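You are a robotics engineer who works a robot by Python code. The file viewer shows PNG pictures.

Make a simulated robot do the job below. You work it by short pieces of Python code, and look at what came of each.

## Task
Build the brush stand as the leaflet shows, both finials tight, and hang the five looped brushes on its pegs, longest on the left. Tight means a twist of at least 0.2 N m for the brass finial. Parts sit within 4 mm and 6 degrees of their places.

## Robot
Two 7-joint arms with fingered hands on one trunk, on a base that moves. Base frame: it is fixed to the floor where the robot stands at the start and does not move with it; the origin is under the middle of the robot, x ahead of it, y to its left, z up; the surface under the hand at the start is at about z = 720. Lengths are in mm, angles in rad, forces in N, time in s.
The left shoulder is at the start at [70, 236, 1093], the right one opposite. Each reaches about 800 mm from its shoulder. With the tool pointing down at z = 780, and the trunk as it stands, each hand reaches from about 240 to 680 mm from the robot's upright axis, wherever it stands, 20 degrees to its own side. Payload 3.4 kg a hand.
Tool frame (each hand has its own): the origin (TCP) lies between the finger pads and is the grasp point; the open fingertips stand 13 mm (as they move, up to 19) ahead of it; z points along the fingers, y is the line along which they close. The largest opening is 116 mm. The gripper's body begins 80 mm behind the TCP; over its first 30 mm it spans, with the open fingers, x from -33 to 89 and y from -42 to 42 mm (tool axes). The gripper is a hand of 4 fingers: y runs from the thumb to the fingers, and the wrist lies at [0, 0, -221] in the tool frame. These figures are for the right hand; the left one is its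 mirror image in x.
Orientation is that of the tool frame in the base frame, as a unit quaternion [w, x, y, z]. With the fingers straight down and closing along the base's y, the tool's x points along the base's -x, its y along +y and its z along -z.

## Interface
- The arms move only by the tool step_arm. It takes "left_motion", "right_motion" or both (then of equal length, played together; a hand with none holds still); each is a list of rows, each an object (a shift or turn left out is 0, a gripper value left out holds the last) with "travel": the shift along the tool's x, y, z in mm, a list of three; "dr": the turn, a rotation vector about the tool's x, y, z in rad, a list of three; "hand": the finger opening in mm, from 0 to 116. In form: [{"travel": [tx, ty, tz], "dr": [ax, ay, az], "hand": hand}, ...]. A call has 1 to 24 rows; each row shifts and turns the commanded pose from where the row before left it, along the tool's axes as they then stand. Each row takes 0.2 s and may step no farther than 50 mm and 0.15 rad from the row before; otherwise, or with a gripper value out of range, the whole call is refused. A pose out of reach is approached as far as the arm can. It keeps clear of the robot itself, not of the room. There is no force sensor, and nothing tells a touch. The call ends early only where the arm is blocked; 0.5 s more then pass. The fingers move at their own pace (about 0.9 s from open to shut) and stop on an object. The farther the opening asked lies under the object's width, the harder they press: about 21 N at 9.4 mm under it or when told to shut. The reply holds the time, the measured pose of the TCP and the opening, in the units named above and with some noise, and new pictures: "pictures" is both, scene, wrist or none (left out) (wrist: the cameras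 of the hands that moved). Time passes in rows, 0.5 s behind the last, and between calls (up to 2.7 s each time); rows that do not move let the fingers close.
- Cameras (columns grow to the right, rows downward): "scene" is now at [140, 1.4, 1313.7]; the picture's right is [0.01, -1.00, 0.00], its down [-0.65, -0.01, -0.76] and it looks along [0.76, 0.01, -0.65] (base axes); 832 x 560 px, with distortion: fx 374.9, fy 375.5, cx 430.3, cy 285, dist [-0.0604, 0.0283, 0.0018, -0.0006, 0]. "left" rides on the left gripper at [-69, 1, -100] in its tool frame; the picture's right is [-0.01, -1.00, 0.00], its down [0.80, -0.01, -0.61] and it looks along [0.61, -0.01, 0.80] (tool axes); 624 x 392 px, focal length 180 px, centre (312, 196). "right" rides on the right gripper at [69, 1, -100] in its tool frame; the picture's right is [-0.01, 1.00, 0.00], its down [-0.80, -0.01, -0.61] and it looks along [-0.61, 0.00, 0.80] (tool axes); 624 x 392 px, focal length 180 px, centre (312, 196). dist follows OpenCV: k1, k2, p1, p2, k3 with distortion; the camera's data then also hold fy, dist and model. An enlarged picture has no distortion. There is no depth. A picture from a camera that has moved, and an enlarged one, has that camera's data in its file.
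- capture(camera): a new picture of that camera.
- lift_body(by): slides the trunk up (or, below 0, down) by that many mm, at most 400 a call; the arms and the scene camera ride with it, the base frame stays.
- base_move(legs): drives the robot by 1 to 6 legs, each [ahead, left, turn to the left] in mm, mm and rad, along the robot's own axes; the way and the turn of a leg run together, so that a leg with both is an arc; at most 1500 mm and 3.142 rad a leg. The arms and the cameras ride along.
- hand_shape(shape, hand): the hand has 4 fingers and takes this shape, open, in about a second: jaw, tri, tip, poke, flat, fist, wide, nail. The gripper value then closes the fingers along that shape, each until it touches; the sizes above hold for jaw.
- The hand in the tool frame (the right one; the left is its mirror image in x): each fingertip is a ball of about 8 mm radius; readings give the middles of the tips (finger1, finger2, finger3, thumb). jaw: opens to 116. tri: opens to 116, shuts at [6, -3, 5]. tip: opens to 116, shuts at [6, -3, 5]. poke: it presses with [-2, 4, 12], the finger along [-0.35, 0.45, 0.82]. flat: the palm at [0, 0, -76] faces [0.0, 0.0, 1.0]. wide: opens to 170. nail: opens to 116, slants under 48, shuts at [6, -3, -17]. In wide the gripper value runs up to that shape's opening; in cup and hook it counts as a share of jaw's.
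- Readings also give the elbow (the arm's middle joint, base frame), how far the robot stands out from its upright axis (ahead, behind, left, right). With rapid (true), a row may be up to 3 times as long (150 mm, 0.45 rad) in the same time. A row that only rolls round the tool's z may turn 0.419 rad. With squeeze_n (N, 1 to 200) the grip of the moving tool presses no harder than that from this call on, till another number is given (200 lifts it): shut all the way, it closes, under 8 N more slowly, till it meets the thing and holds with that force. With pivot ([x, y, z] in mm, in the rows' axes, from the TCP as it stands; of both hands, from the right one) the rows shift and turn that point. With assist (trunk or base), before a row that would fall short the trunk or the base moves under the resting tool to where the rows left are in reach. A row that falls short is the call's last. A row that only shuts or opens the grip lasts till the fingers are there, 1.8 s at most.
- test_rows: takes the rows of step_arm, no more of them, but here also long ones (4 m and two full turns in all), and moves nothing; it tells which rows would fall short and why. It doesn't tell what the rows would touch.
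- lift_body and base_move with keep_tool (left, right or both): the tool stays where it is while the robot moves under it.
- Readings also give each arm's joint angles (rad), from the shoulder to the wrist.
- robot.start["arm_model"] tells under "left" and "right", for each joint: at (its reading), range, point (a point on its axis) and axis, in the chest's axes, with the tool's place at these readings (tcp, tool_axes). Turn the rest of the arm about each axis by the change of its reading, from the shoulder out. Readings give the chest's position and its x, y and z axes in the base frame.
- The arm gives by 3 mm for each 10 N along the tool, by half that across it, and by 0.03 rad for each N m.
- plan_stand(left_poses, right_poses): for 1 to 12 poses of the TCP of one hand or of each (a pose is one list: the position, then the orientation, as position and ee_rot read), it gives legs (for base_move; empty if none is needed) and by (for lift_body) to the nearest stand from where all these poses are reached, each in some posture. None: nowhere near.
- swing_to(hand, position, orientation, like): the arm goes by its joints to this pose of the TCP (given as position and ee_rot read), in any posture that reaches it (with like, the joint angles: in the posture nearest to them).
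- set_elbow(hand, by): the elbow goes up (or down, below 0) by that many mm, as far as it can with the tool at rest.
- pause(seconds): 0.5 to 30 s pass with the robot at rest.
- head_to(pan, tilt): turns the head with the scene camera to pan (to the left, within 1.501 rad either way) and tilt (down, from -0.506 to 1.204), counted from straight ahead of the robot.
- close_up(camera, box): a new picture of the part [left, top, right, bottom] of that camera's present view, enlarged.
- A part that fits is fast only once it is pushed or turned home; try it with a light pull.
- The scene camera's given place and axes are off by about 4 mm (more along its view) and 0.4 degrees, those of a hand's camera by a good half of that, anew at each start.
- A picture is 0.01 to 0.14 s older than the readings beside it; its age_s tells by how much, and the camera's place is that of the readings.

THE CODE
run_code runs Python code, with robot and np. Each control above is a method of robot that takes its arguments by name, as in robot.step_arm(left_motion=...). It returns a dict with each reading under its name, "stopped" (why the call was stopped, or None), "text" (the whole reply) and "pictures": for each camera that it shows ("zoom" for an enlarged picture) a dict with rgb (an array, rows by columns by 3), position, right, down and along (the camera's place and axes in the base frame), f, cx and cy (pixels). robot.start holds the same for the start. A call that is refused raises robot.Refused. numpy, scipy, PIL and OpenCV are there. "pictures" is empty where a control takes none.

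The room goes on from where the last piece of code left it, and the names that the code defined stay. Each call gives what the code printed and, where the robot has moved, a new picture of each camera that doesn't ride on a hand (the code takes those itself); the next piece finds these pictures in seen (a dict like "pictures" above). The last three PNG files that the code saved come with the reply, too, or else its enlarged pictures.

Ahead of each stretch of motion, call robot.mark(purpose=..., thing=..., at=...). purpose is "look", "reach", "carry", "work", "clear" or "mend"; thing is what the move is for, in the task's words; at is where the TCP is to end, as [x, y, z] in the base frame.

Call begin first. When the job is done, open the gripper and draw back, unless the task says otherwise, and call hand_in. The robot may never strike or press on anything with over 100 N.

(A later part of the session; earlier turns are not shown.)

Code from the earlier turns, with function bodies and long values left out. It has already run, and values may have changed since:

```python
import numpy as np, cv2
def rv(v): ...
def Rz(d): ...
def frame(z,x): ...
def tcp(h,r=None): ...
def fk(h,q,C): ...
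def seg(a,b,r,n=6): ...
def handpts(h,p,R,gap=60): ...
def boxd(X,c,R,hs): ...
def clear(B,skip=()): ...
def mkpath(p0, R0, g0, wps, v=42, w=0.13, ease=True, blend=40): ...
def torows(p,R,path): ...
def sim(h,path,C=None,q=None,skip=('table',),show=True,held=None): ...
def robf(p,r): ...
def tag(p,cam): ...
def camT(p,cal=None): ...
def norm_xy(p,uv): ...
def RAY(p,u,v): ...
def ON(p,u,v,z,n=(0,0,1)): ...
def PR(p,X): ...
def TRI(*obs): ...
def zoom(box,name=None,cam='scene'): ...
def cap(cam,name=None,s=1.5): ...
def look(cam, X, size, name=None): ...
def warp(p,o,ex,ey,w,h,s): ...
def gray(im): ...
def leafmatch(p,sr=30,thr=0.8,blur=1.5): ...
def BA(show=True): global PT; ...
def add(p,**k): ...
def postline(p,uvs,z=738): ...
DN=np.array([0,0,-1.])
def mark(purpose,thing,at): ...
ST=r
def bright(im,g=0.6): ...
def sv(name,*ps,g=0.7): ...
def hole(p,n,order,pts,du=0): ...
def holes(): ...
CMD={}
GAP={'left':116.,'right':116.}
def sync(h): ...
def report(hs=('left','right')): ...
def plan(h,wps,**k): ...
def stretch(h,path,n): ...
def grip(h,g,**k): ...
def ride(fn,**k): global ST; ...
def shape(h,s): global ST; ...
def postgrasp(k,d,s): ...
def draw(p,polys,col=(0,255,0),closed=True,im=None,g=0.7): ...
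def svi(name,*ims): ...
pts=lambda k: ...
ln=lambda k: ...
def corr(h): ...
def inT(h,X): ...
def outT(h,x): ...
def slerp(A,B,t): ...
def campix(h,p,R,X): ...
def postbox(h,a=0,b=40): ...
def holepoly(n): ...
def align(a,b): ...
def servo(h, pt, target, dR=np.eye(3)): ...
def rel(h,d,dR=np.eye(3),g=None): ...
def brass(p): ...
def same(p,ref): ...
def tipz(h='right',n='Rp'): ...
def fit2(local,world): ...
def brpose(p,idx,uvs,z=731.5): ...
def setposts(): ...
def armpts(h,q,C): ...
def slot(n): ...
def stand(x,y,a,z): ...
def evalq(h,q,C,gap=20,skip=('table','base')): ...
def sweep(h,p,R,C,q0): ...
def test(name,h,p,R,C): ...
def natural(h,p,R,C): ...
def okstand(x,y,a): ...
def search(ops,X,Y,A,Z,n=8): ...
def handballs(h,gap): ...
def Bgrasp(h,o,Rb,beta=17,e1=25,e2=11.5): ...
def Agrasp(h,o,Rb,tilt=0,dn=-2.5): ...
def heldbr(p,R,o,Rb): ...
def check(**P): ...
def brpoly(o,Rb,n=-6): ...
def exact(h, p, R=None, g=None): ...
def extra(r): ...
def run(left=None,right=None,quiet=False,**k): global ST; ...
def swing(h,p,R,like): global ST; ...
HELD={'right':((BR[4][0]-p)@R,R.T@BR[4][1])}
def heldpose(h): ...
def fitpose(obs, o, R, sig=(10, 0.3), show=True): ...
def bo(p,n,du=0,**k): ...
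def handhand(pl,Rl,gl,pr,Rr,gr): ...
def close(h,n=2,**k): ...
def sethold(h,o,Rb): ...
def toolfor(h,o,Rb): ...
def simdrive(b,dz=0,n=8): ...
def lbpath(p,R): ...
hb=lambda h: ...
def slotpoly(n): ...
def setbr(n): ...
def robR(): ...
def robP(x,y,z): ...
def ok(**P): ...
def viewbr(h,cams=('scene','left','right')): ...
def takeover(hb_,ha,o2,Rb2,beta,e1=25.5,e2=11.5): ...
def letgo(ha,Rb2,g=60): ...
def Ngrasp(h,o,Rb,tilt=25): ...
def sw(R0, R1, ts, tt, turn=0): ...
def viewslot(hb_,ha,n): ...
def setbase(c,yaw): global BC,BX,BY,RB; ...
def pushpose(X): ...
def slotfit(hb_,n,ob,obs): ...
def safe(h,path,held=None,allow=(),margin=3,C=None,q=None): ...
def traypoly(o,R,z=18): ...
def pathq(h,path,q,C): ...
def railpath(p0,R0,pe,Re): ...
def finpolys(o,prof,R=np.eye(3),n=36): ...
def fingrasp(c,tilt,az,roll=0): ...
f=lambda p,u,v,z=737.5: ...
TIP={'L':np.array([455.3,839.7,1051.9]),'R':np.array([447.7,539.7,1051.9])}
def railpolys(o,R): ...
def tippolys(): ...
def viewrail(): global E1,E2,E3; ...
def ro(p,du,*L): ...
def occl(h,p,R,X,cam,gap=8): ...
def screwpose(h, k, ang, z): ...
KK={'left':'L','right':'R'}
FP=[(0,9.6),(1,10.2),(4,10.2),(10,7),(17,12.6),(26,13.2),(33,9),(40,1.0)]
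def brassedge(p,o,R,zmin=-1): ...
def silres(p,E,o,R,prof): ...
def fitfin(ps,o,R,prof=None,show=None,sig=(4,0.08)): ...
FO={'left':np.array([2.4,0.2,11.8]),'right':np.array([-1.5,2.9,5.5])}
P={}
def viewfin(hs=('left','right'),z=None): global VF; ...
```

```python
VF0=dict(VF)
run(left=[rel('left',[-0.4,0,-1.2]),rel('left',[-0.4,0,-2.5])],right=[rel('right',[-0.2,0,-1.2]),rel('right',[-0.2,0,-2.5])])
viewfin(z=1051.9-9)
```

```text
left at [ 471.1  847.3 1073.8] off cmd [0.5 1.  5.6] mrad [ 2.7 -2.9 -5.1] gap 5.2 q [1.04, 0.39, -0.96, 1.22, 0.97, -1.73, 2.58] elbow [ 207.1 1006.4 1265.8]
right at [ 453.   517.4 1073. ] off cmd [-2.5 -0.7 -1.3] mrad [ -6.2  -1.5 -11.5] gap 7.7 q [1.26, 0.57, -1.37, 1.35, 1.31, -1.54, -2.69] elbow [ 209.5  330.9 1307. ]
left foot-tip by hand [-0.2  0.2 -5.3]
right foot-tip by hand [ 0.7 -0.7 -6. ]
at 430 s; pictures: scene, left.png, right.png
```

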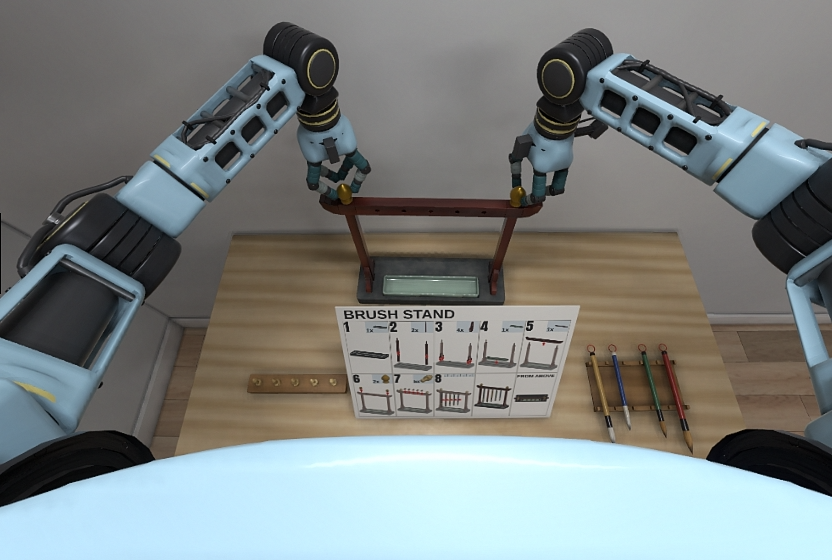

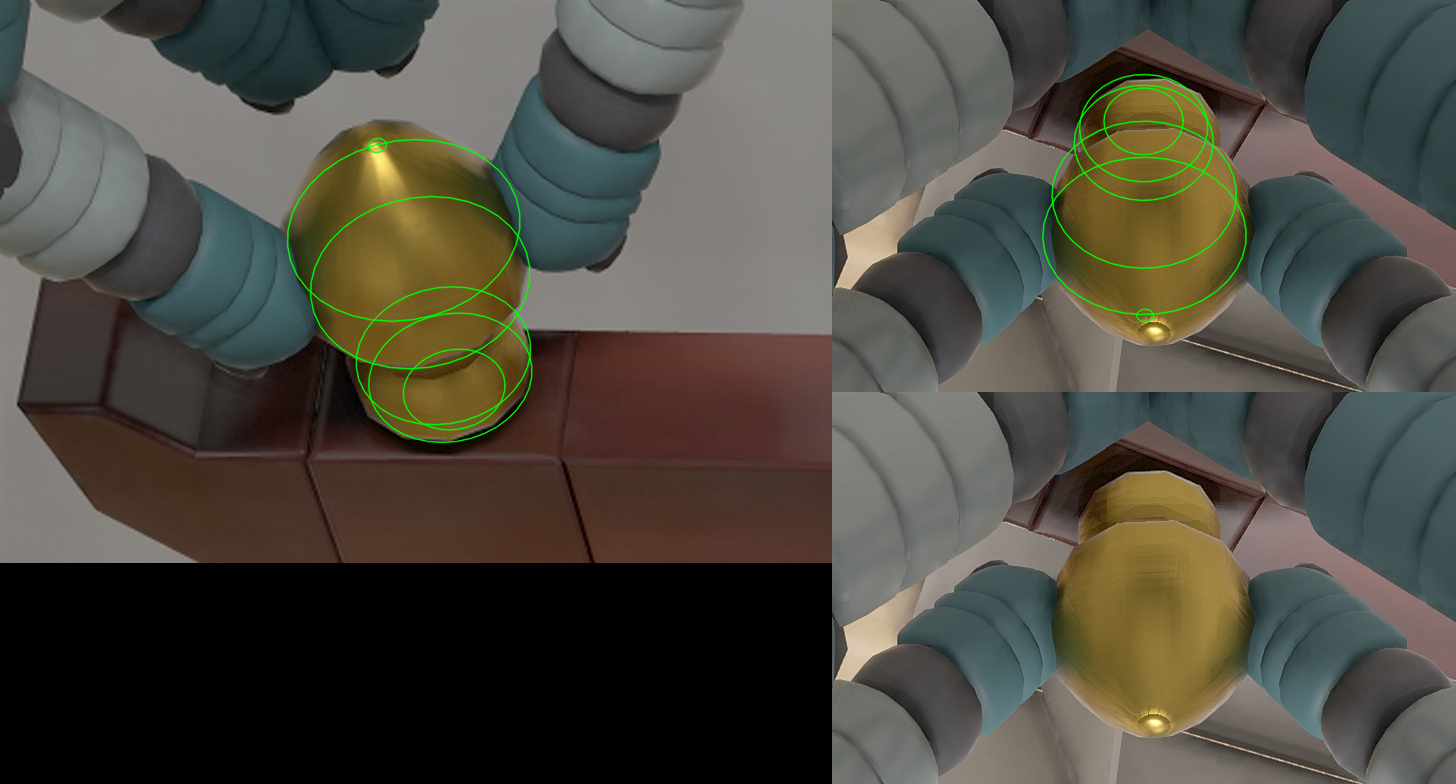

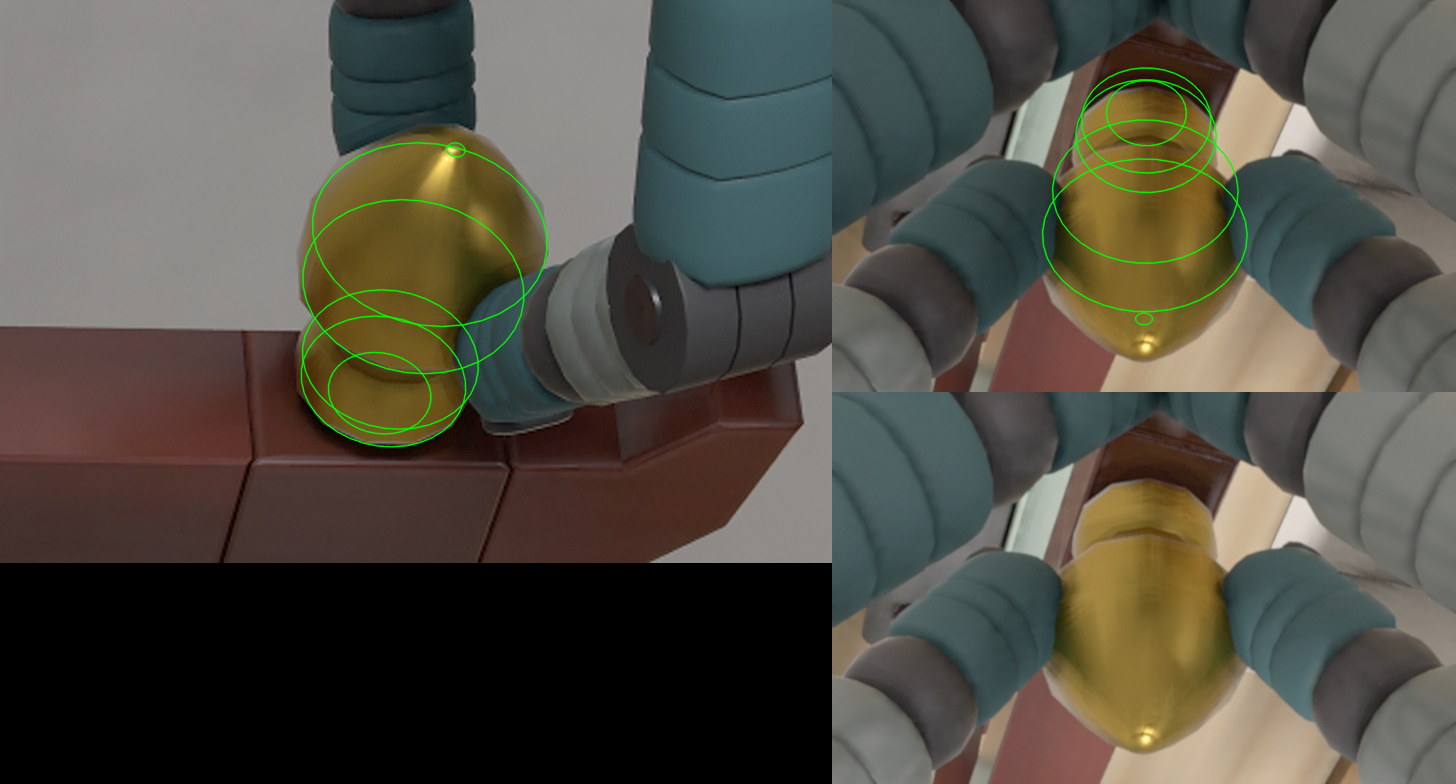

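```python
PIV={'left':np.array([18.0,-1.3,0]),'right':np.array([-22.4,-1.7,0])}
def turnpath(h,ang,dz=0,g=None,step=0.135,start=None,piv=None):
    p0,R0=start or CMD[h];piv=PIV[h] if piv is None else piv;n=int(np.ceil(abs(ang)/step));g=GAP[h] if g is None else g;out=[]
    for i in range(1,n+1):
        R=R0@rv([0,0,ang*i/n]);out.append((p0+R0@piv-R@piv+R0[:,2]*dz*i/n,R,g))
    return out
P={h:turnpath(h,3.0,0.3) for h in('left','right')}
for h in P: safe(h,P[h])
print(min(handhand(*a[:2],8,*b[:2],8) for a,b in zip(P['left'],P['right'])))
mark('work','screw both finials on',CMD['left'][0]);ok(**P);run(**P)
viewfin(z=1051.9-7)
```

```text
left 23 rows; ik err 0.1 q [1.18, 0.49, -1.28, 1.37, 1.22, -1.6, -0.22] q2max 0.49 elbow [ 213.6 1032.6 1291.9] {'hand-tipL': (2, 19), 'hand-railon': (14, 22)}
Traceback (most recent call last):
  File "code182", line 8, in <module>
    for h in P: safe(h,P[h])
                ~~~~^^^^^^^^
  File "code107", line 13, in safe
    assert not bad and err<3,('too close',bad,err)
           ^^^^^^^^^^^^^^^^^
AssertionError: ('too close', {'hand-tipL': (2, 19)}, np.float64(0.09740910749094604))
at 430 s; pictures: none, as the robot has not moved
```

```python
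for h in P: safe(h,P[h],allow=('hand-tip',))
print(min(handhand(*a[:2],8,*b[:2],8) for a,b in zip(P['left'],P['right'])))
mark('work','screw both finials on',CMD['left'][0]);ok(**P);run(**P)
viewfin(z=1051.9-7)
```

```text
left 23 rows; ik err 0.1 q [1.18, 0.49, -1.28, 1.37, 1.22, -1.6, -0.22] q2max 0.49 elbow [ 213.6 1032.6 1291.9] {'hand-tipL': (2, 19), 'hand-railon': (14, 22)}
right 23 rows; ik err 0.1 q [1.12, 0.45, -1.15, 1.35, 1.14, -1.67, 0.34] q2max 0.6 elbow [ 212.6  360.2 1277.8] {'hand-tipR': (9, 22), 'hand-railon': (20, 5)}
114.41918772660813
left at [ 440.2  829.1 1072.2] off cmd [0.6 1.  4.3] mrad [ 0.  -2.9 -0.5] gap 5.2 q [1.19, 0.51, -1.28, 1.4, 1.23, -1.6, -0.21] elbow [ 212.9 1036.7 1297.1]
right at [ 440.1  560.2 1073.3] off cmd [-1.8 -0.6 -1.1] mrad [-10.4  -5.4  -7. ] gap 7.7 q [1.1, 0.46, -1.15, 1.39, 1.12, -1.68, 0.37] elbow [ 209.1  356.5 1278.8]
left foot-tip by hand [-0.3 -1.2 -6.9]
right foot-tip by hand [ 0.  -0.2 -5.8]
at 437 s; pictures: scene, left.png, right.png
```

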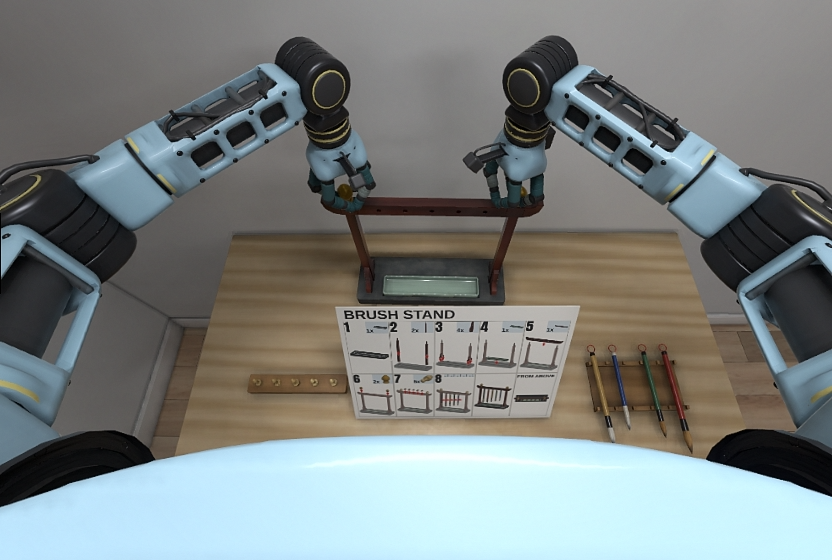

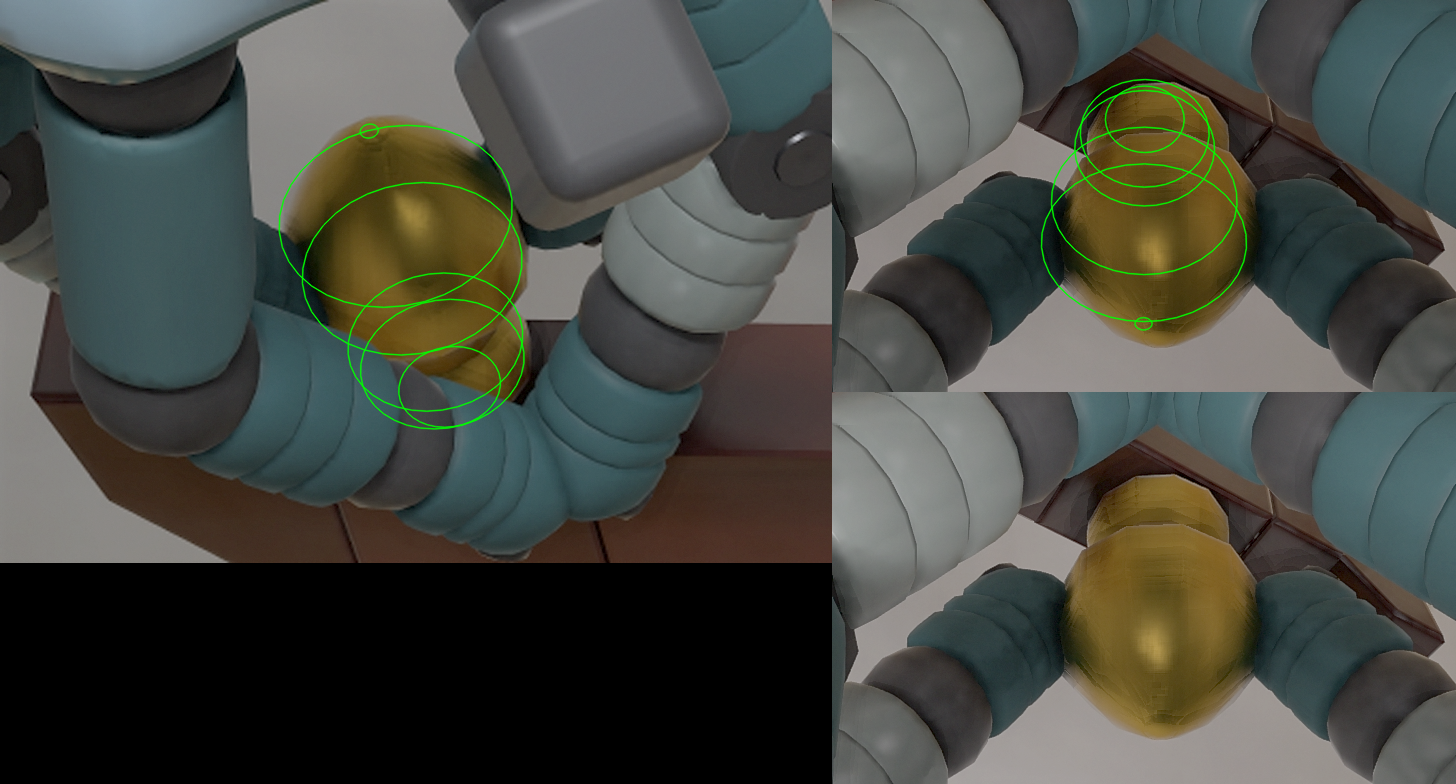

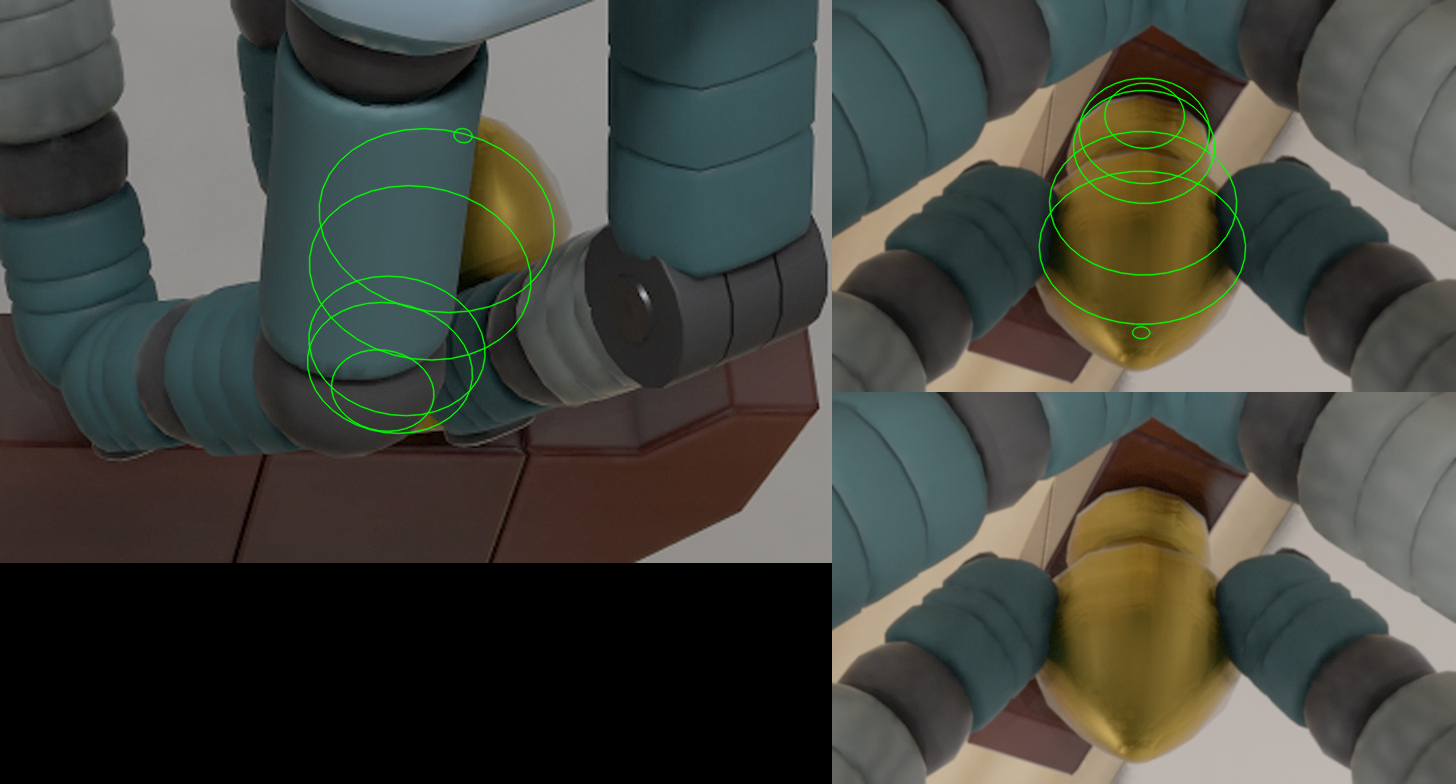

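```python
PIV['right']=np.array([-23.2,-1.7,0])
P={'left':turnpath('left',2.6,0.5),'right':turnpath('right',2.4,0.5)}
P={h:[(p+np.array([0,0.7,0])*min(1,(i+1)/5),R,g) for i,(p,R,g) in enumerate(v)] for h,v in P.items()}
n=max(len(v) for v in P.values());P={h:stretch(h,v,n) for h,v in P.items()}
for h in P: safe(h,P[h],allow=('hand-tip',))
print(min(handhand(*a[:2],8,*b[:2],8) for a,b in zip(P['left'],P['right'])))
ok(**P);run(**P)
viewfin(z=1051.9-8)
```

```text
left 20 rows; ik err 0.1 q [1.3, 0.52, -1.45, 1.26, 1.36, -1.49, -2.91] q2max 0.57 elbow [ 219.6 1037.6 1320.1] {'hand-tipL': (2, 19), 'hand-railon': (13, 7)}
right 20 rows; ik err 0.1 q [0.99, 0.34, -0.85, 1.2, 0.88, -1.77, 2.52] q2max 0.43 elbow [ 208.3  381.9 1254. ] {'hand-tipR': (8, 16), 'hand-railon': (19, 15)}
132.21323888324
left at [ 461.7  856.1 1071.1] off cmd [-0.3  0.7  3.7] mrad [-4.1 -7.7 -1.4] gap 5.2 q [1.31, 0.54, -1.44, 1.3, 1.36, -1.5, -2.9] elbow [ 217.4 1045.2 1319.1]
right at [ 469.3  528.4 1072. ] off cmd [-2.2 -1.4 -1.5] mrad [-2.5  1.3 -9.1] gap 7.8 q [1.0, 0.38, -0.89, 1.24, 0.92, -1.76, 2.56] elbow [ 207.7  373.8 1254.4]
left foot-tip by hand [-1.2  0.4 -7.9]
right foot-tip by hand [ 1.9 -1.  -6.9]
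at 445 s; pictures: scene, left.png, right.png
```

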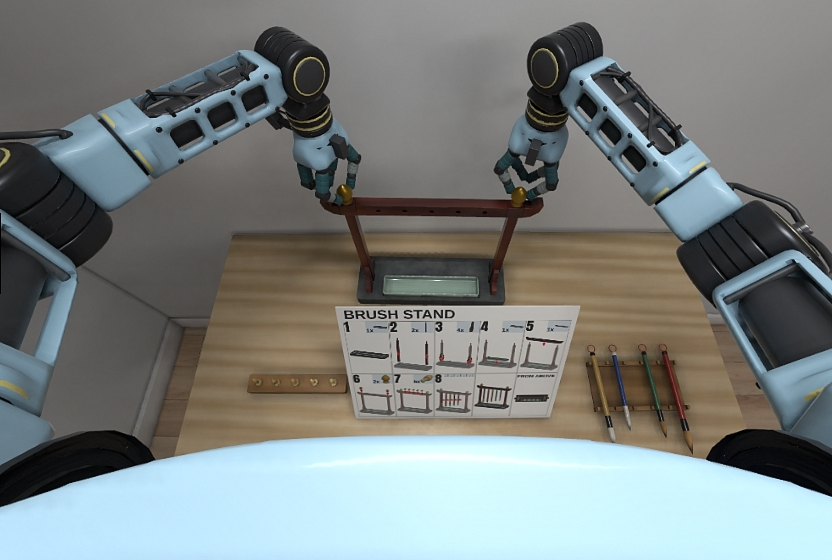

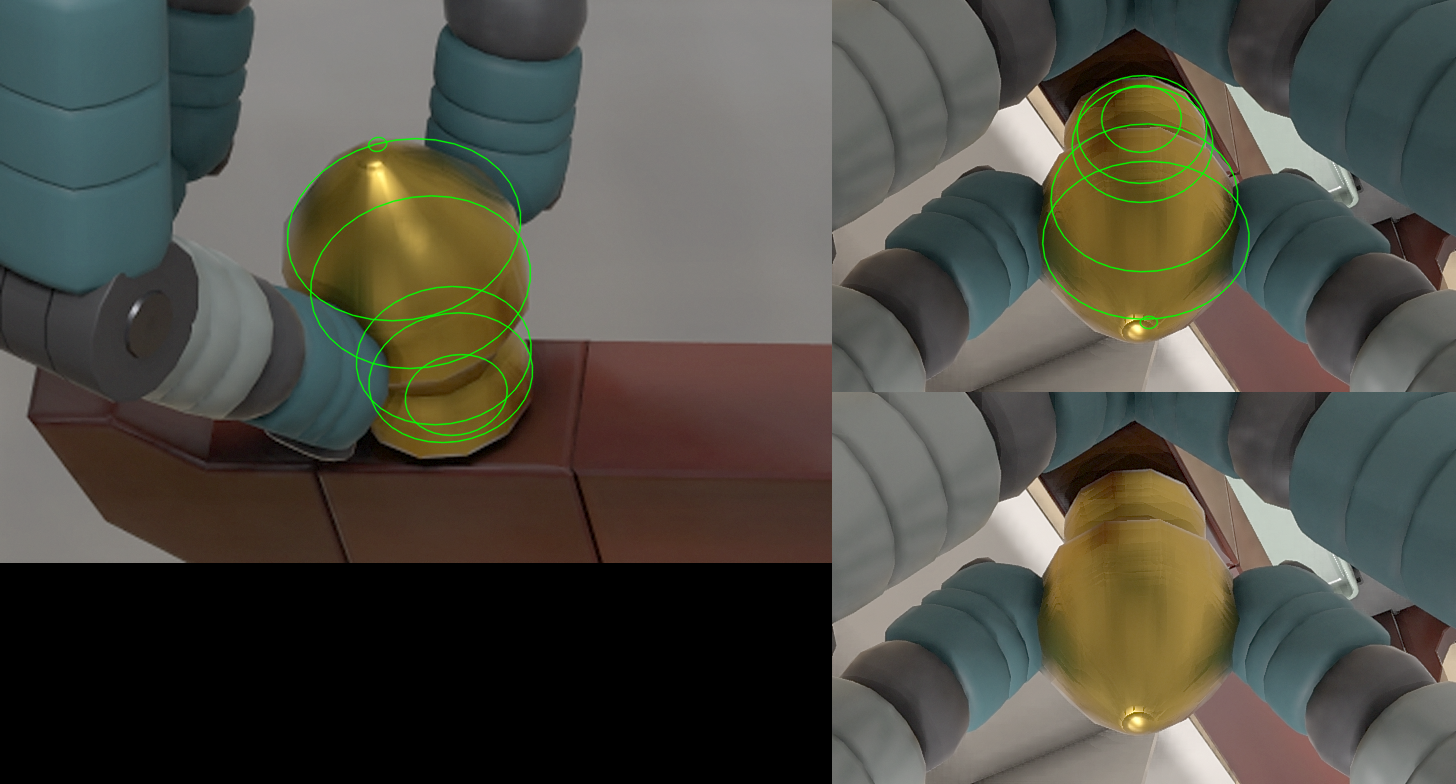

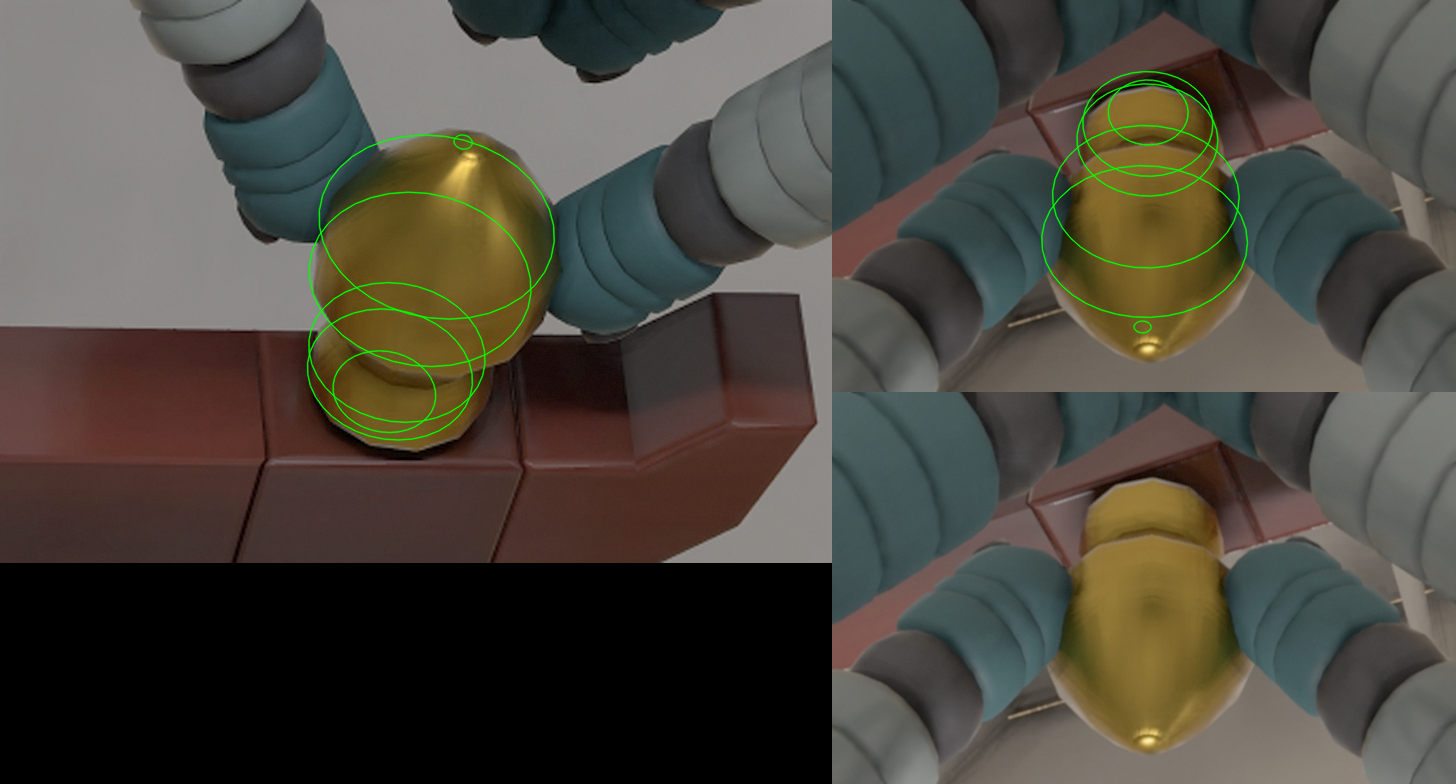

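```python
OFFP={'left':np.array([0.7,1.1,2.6]),'right':np.array([-2,-0.9,-3.2])};OFFR={'left':rv(np.array([1,-4,-3])/1e3),'right':rv(np.array([-7,-1,-10])/1e3)}
SG={'left':-1,'right':1}
def cmdpose(h,ang,z,px=19):
    R=frame(DN,SG[h]*(Rz(ang)@[1,0,0]));p=np.r_[TIP[KK[h]][:2],z]-R@[-px*SG[h],0,27];return p-OFFP[h],OFFR[h].T@R
def camang(h): d=(OFFR[h]@CMD[h][1])[:,0]*SG[h];return np.degrees(np.arctan2(d[1],d[0]))
def rawrun(**P):
    global ST
    r=robot.step_arm(**{h+'_motion':v[1] for h,v in P.items()});ST=r
    for h,v in P.items(): CMD[h]=v[0][:2];GAP[h]=v[0][2]
    if extra(r): print('REPLY',extra(r))
    report(P);assert not r['stopped'],r['stopped']
def windback(z,back,hs=('left','right'),g=42):
    P={};n=int(np.ceil(max(back.values())/0.41))
    for h in hs:
        p0,R0=CMD[h];a0=camang(h);pc,Rc=cmdpose(h,a0,z,0)
        path=[(p0,R0,g),(pc,Rc,g)];rows=torows(p0,R0,path)
        R1=Rc@rv([0,0,-back[h]]);rows+=[{'travel':[0,0,0],'dr':[0,0,-back[h]/n],'hand':g}]*n
        pe,Re=cmdpose(h,a0+np.degrees(back[h]),z);last=[(pc*0.35+pe*0.65,Re,g),(pe,Re,38)];rows+=torows(pc,R1,last)
        t=robot.test_rows(**{h+'_motion':rows})['text'];assert t.startswith('every row'),t
        P[h]=(last[-1],rows)
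    rawrun(**P)
print(camang('left'),camang('right'))
mark('work','screw both finials on: wind the wrists back for a new grip',CMD['left'][0])
windback(1043.8,{'left':5.55,'right':5.35})
viewfin(z=1043.8)
```

```text
60.97169528197047 -21.971036980199468
left at [ 472.2  844.8 1073.7] off cmd [-0.4 -0.1  5.5] mrad [-7.5 -3.5 -2.6] gap 38.1 q [1.07, 0.4, -1.0, 1.22, 1.01, -1.71, 2.55] elbow [ 211.1 1010.2 1269.6]
right at [ 452.2  521.7 1071.8] off cmd [-2.3 -0.5 -2.2] mrad [ -2.8   0.6 -12.8] gap 37.3 q [1.26, 0.57, -1.36, 1.36, 1.31, -1.54, -2.63] elbow [ 214.8  328.2 1308.3]
left foot-tip by hand [ 0.5 -1.7 -5.3]
right foot-tip by hand [ 1.1  3.9 -7.2]
at 451 s; pictures: scene, left.png, right.png
```

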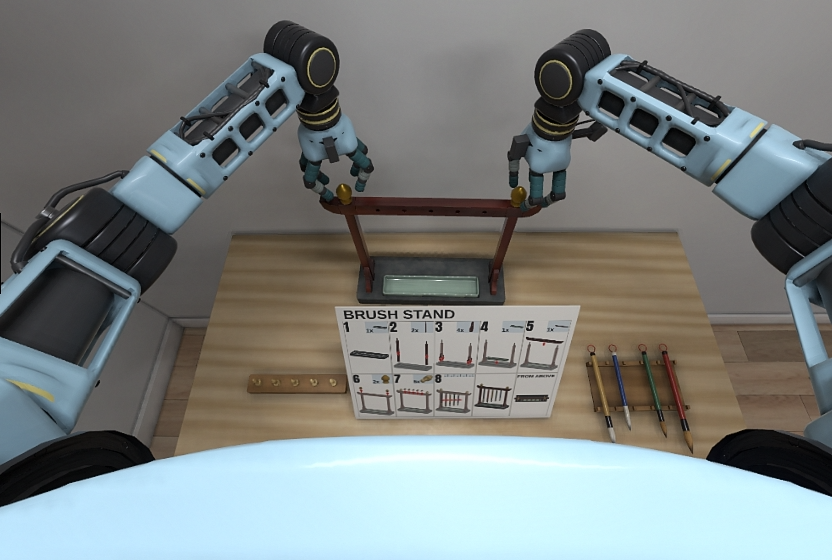

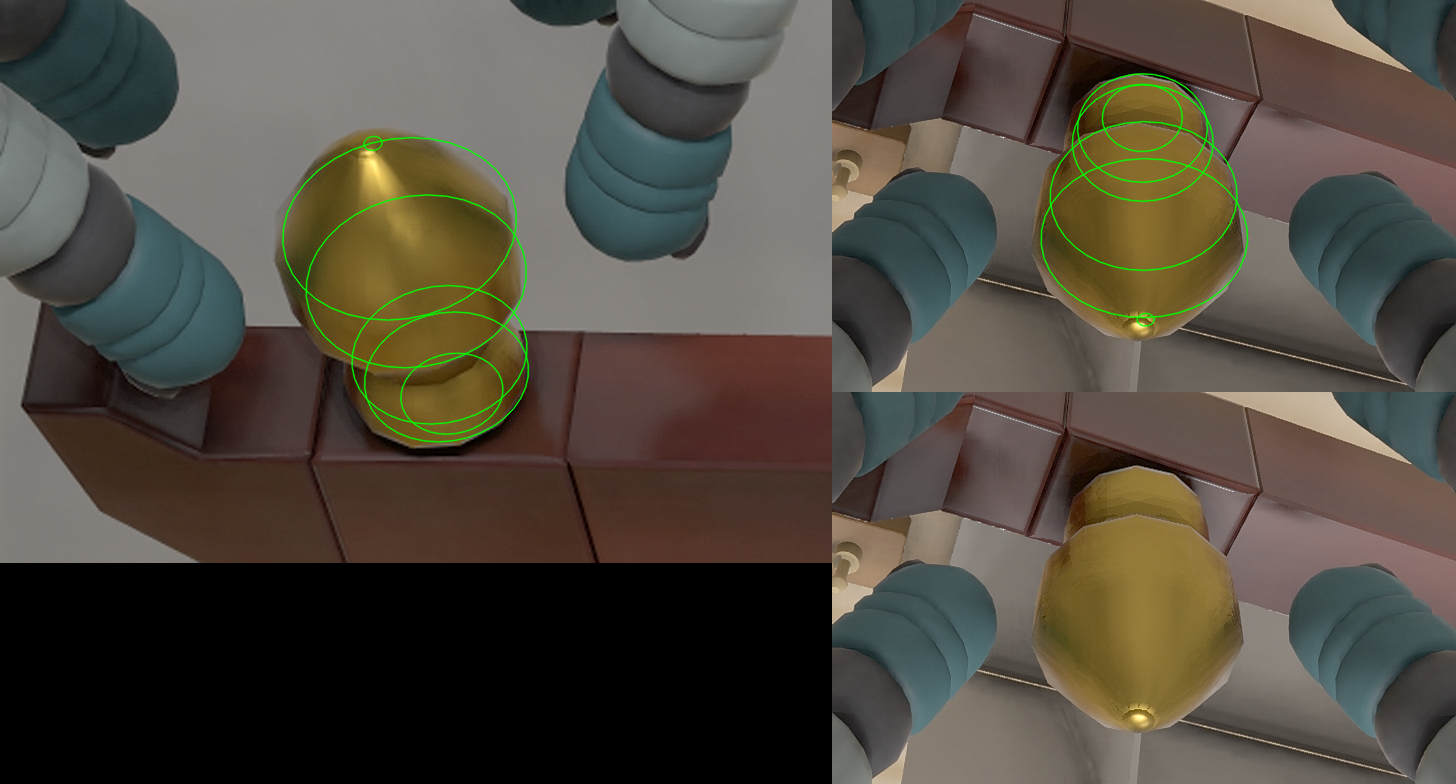

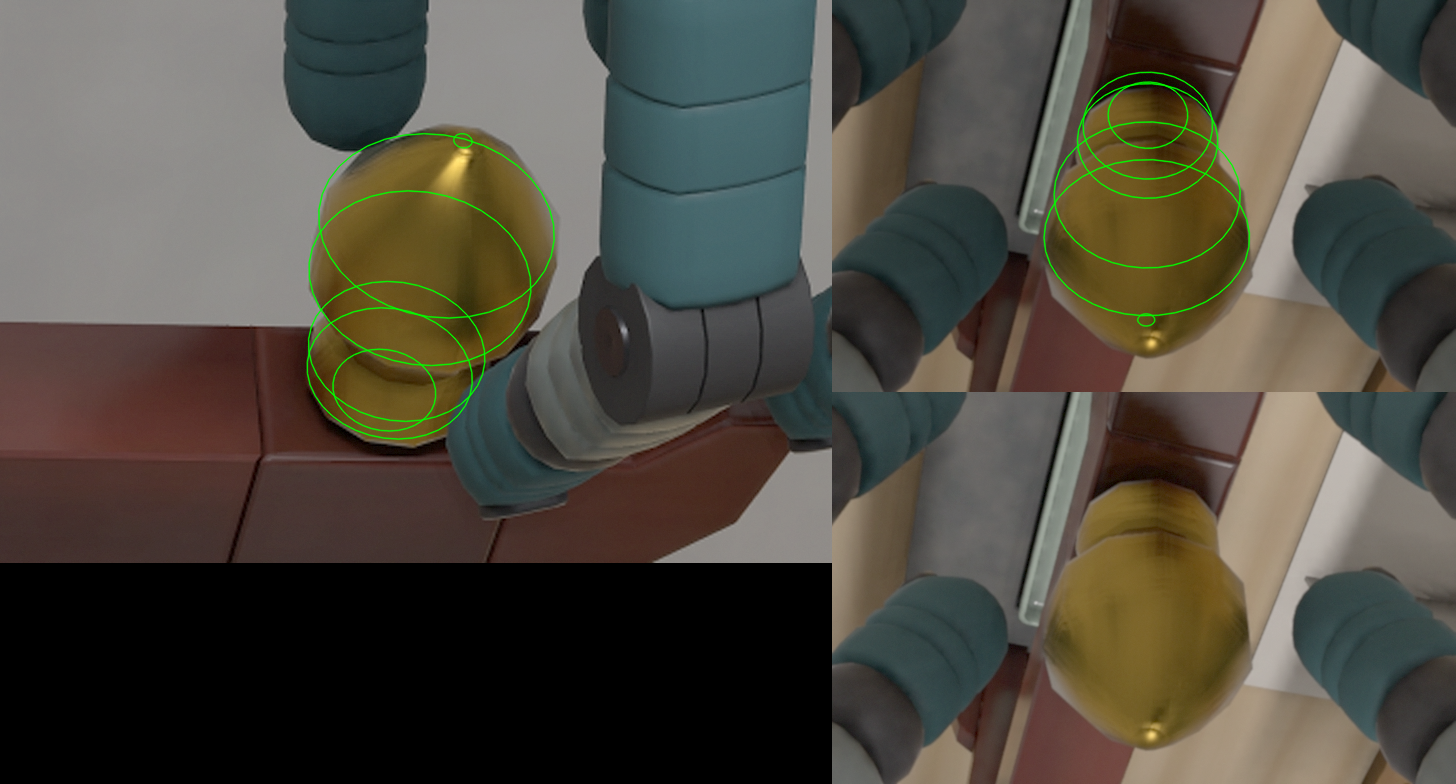

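```python
def closeboth(hs,d=None):
    run(**{h:[(CMD[h][0]+(d or {}).get(h,np.zeros(3)),CMD[h][1],30)] for h in hs},quiet=True)
    run(**{h:[(*CMD[h],0)]*2 for h in hs},quiet=True)
def stroke(A,dz):
    n=int(np.ceil(max(A.values())/0.14));P={h:turnpath(h,a,dz*a/6.283,step=a/n+1e-6) for h,a in A.items()}
    for h in P: safe(h,P[h],allow=('hand-tip',))
    if len(P)==2: assert min(handhand(*a[:2],8,*b[:2],8) for a,b in zip(P['left'],P['right']))>20
    run(**P)
PIV={'left':np.array([19.,0,0]),'right':np.array([-19.,0,0])}
mark('work','screw both finials on',CMD['left'][0])
closeboth(('left','right'),{'left':np.array([0,0.4,-1]),'right':np.array([0,0,0])})
G0={h:look(h,TIP[KK[h]]+[0,0,8],85) for h in KK}
stroke({'left':5.5,'right':5.4},1.5)
viewfin(z=1042)
sv('a.png',G0['left'],VF['left'][1]);sv('b.png',G0['right'],VF['right'][1]);sv('c.png',VF['left'][0],VF['right'][0])
```

```text
left 40 rows; ik err 0.1 q [1.31, 0.52, -1.45, 1.26, 1.36, -1.49, -2.86] q2max 0.57 elbow [ 220.4 1037.4 1317.8] {'hand-tipL': (1, 39), 'hand-railon': (12, 39)}
right 40 rows; ik err 0.1 q [0.98, 0.35, -0.85, 1.24, 0.88, -1.78, 2.6] q2max 0.59 elbow [ 206.6  379.6 1248.3] {'hand-tipR': (7, 37), 'hand-railon': (19, 39)}
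left at [ 463.3  856.8 1069.9] off cmd [0.4 0.7 4. ] mrad [ 4.6 -5.7 -1.4] gap 5.7 q [1.3, 0.54, -1.42, 1.3, 1.34, -1.52, -2.85] elbow [ 217.7 1039.3 1320.4]
right at [ 464.2  532.1 1071.4] off cmd [-2.6 -0.6 -1.4] mrad [-6.3 -2.9 -7.2] gap 6.2 q [0.99, 0.39, -0.89, 1.28, 0.92, -1.77, 2.63] elbow [ 204.5  375.7 1251.3]
left foot-tip by hand [ 1.1  1.  -9.2]
right foot-tip by hand [-2.5  3.5 -7.7]
at 469 s; pictures: scene, a.png, b.png, c.png
```

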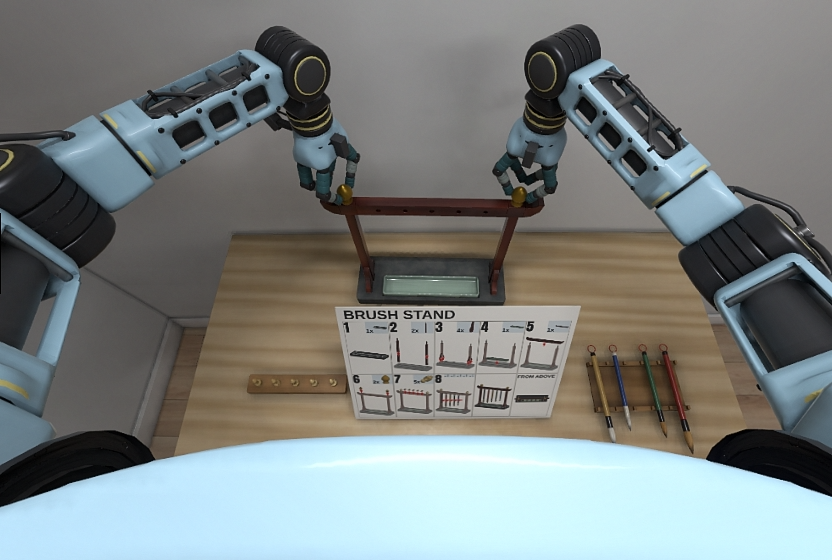

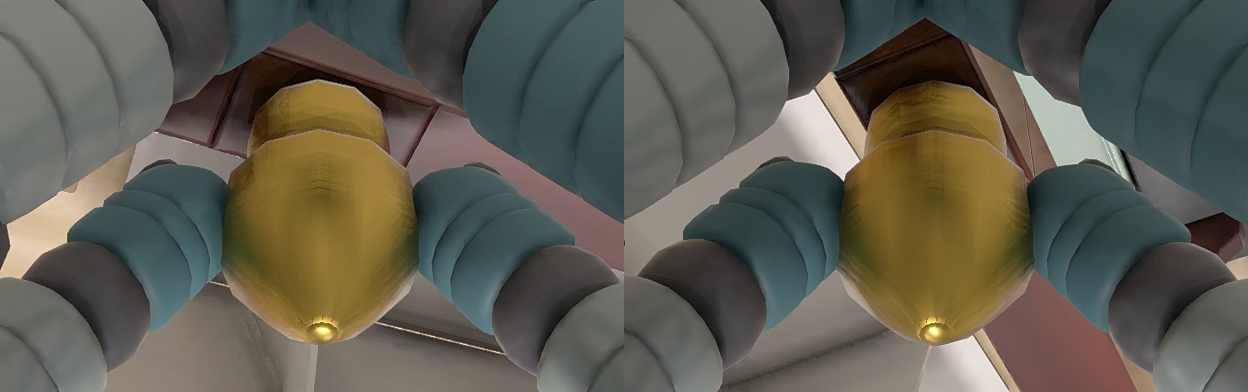

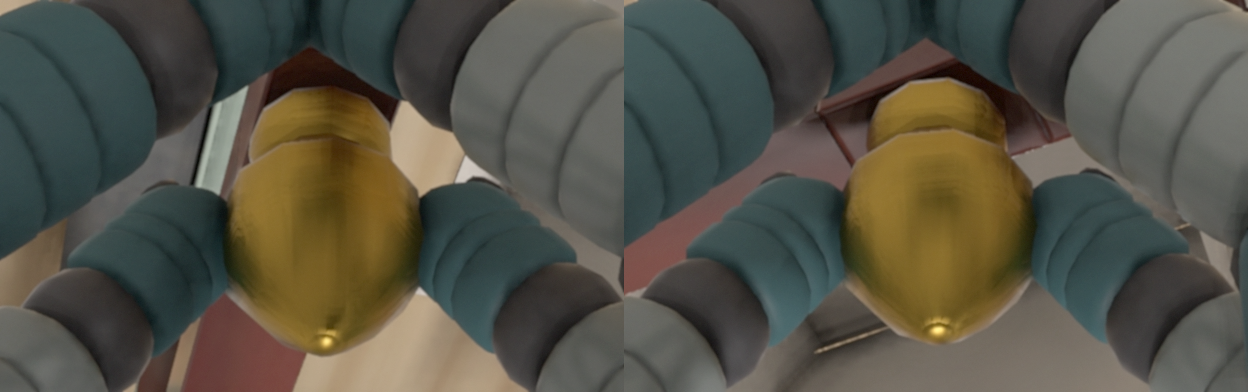

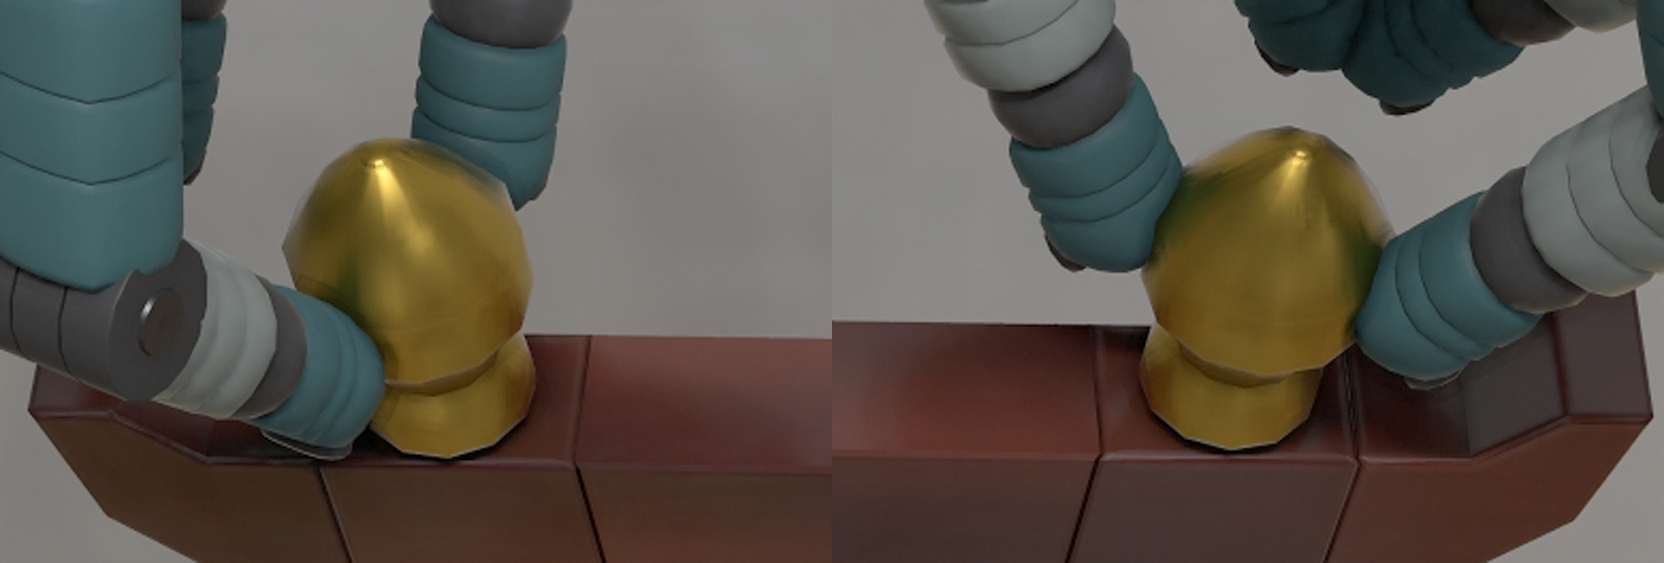

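```python
OFFP={'left':np.array([0.2,0.3,4.0]),'right':np.array([-2.3,-0.6,-2.2])}
windback(1042.7,{'left':5.5,'right':5.4})
W={h:look('scene',TIP[KK[h]]+[0,0,0],60) for h in KK}
closeboth(('left','right'))
G0={h:look(h,TIP[KK[h]]+[0,0,8],85) for h in KK}
stroke({'left':5.5,'right':5.4},1.3)
viewfin(z=1041)
sv('a.png',G0['left'],VF['left'][1]);sv('b.png',G0['right'],VF['right'][1]);sv('c.png',VF['left'][0],VF['right'][0])
```

```text
left at [ 471.   846.1 1070.8] off cmd [-2.   0.4  5.1] mrad [-4.3  2.  -7.1] gap 37.3 q [1.06, 0.39, -1.0, 1.22, 1.01, -1.71, 2.54] elbow [ 212.2 1011.1 1263.4]
right at [ 452.   520.5 1072.6] off cmd [-2.8 -1.4  0.7] mrad [ -7.   -1.  -10.9] gap 37.6 q [1.28, 0.58, -1.4, 1.36, 1.33, -1.53, -2.62] elbow [ 209.5  330.4 1310.9]
left 40 rows; ik err 0.1 q [1.31, 0.52, -1.45, 1.26, 1.36, -1.49, -2.86] q2max 0.57 elbow [ 221.  1037.9 1316.8] {'hand-tipL': (-1, 29), 'hand-railon': (10, 35)}
right 40 rows; ik err 0.1 q [1.01, 0.38, -0.92, 1.24, 0.94, -1.75, 2.62] q2max 0.6 elbow [ 208.7  374.  1254.7] {'hand-tipR': (5, 39), 'hand-railon': (17, 39)}
left at [ 463.6  856.7 1070.6] off cmd [0.1 0.2 6. ] mrad [ 0.1 -1.3 -7.4] gap 5.0 q [1.3, 0.53, -1.42, 1.28, 1.35, -1.51, -2.86] elbow [ 216.3 1042.7 1314.9]
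right at [ 465.5  530.2 1070.6] off cmd [-1.6 -2.3 -0.2] mrad [-7. -1. -3.] gap 6.0 q [0.98, 0.39, -0.88, 1.28, 0.91, -1.77, 2.63] elbow [ 202.6  370.6 1253.2]
left foot-tip by hand [ 1.1  0.7 -8.4]
right foot-tip by hand [-1.3  1.5 -8.5]
at 491 s; pictures: scene, a.png, b.png, c.png
```

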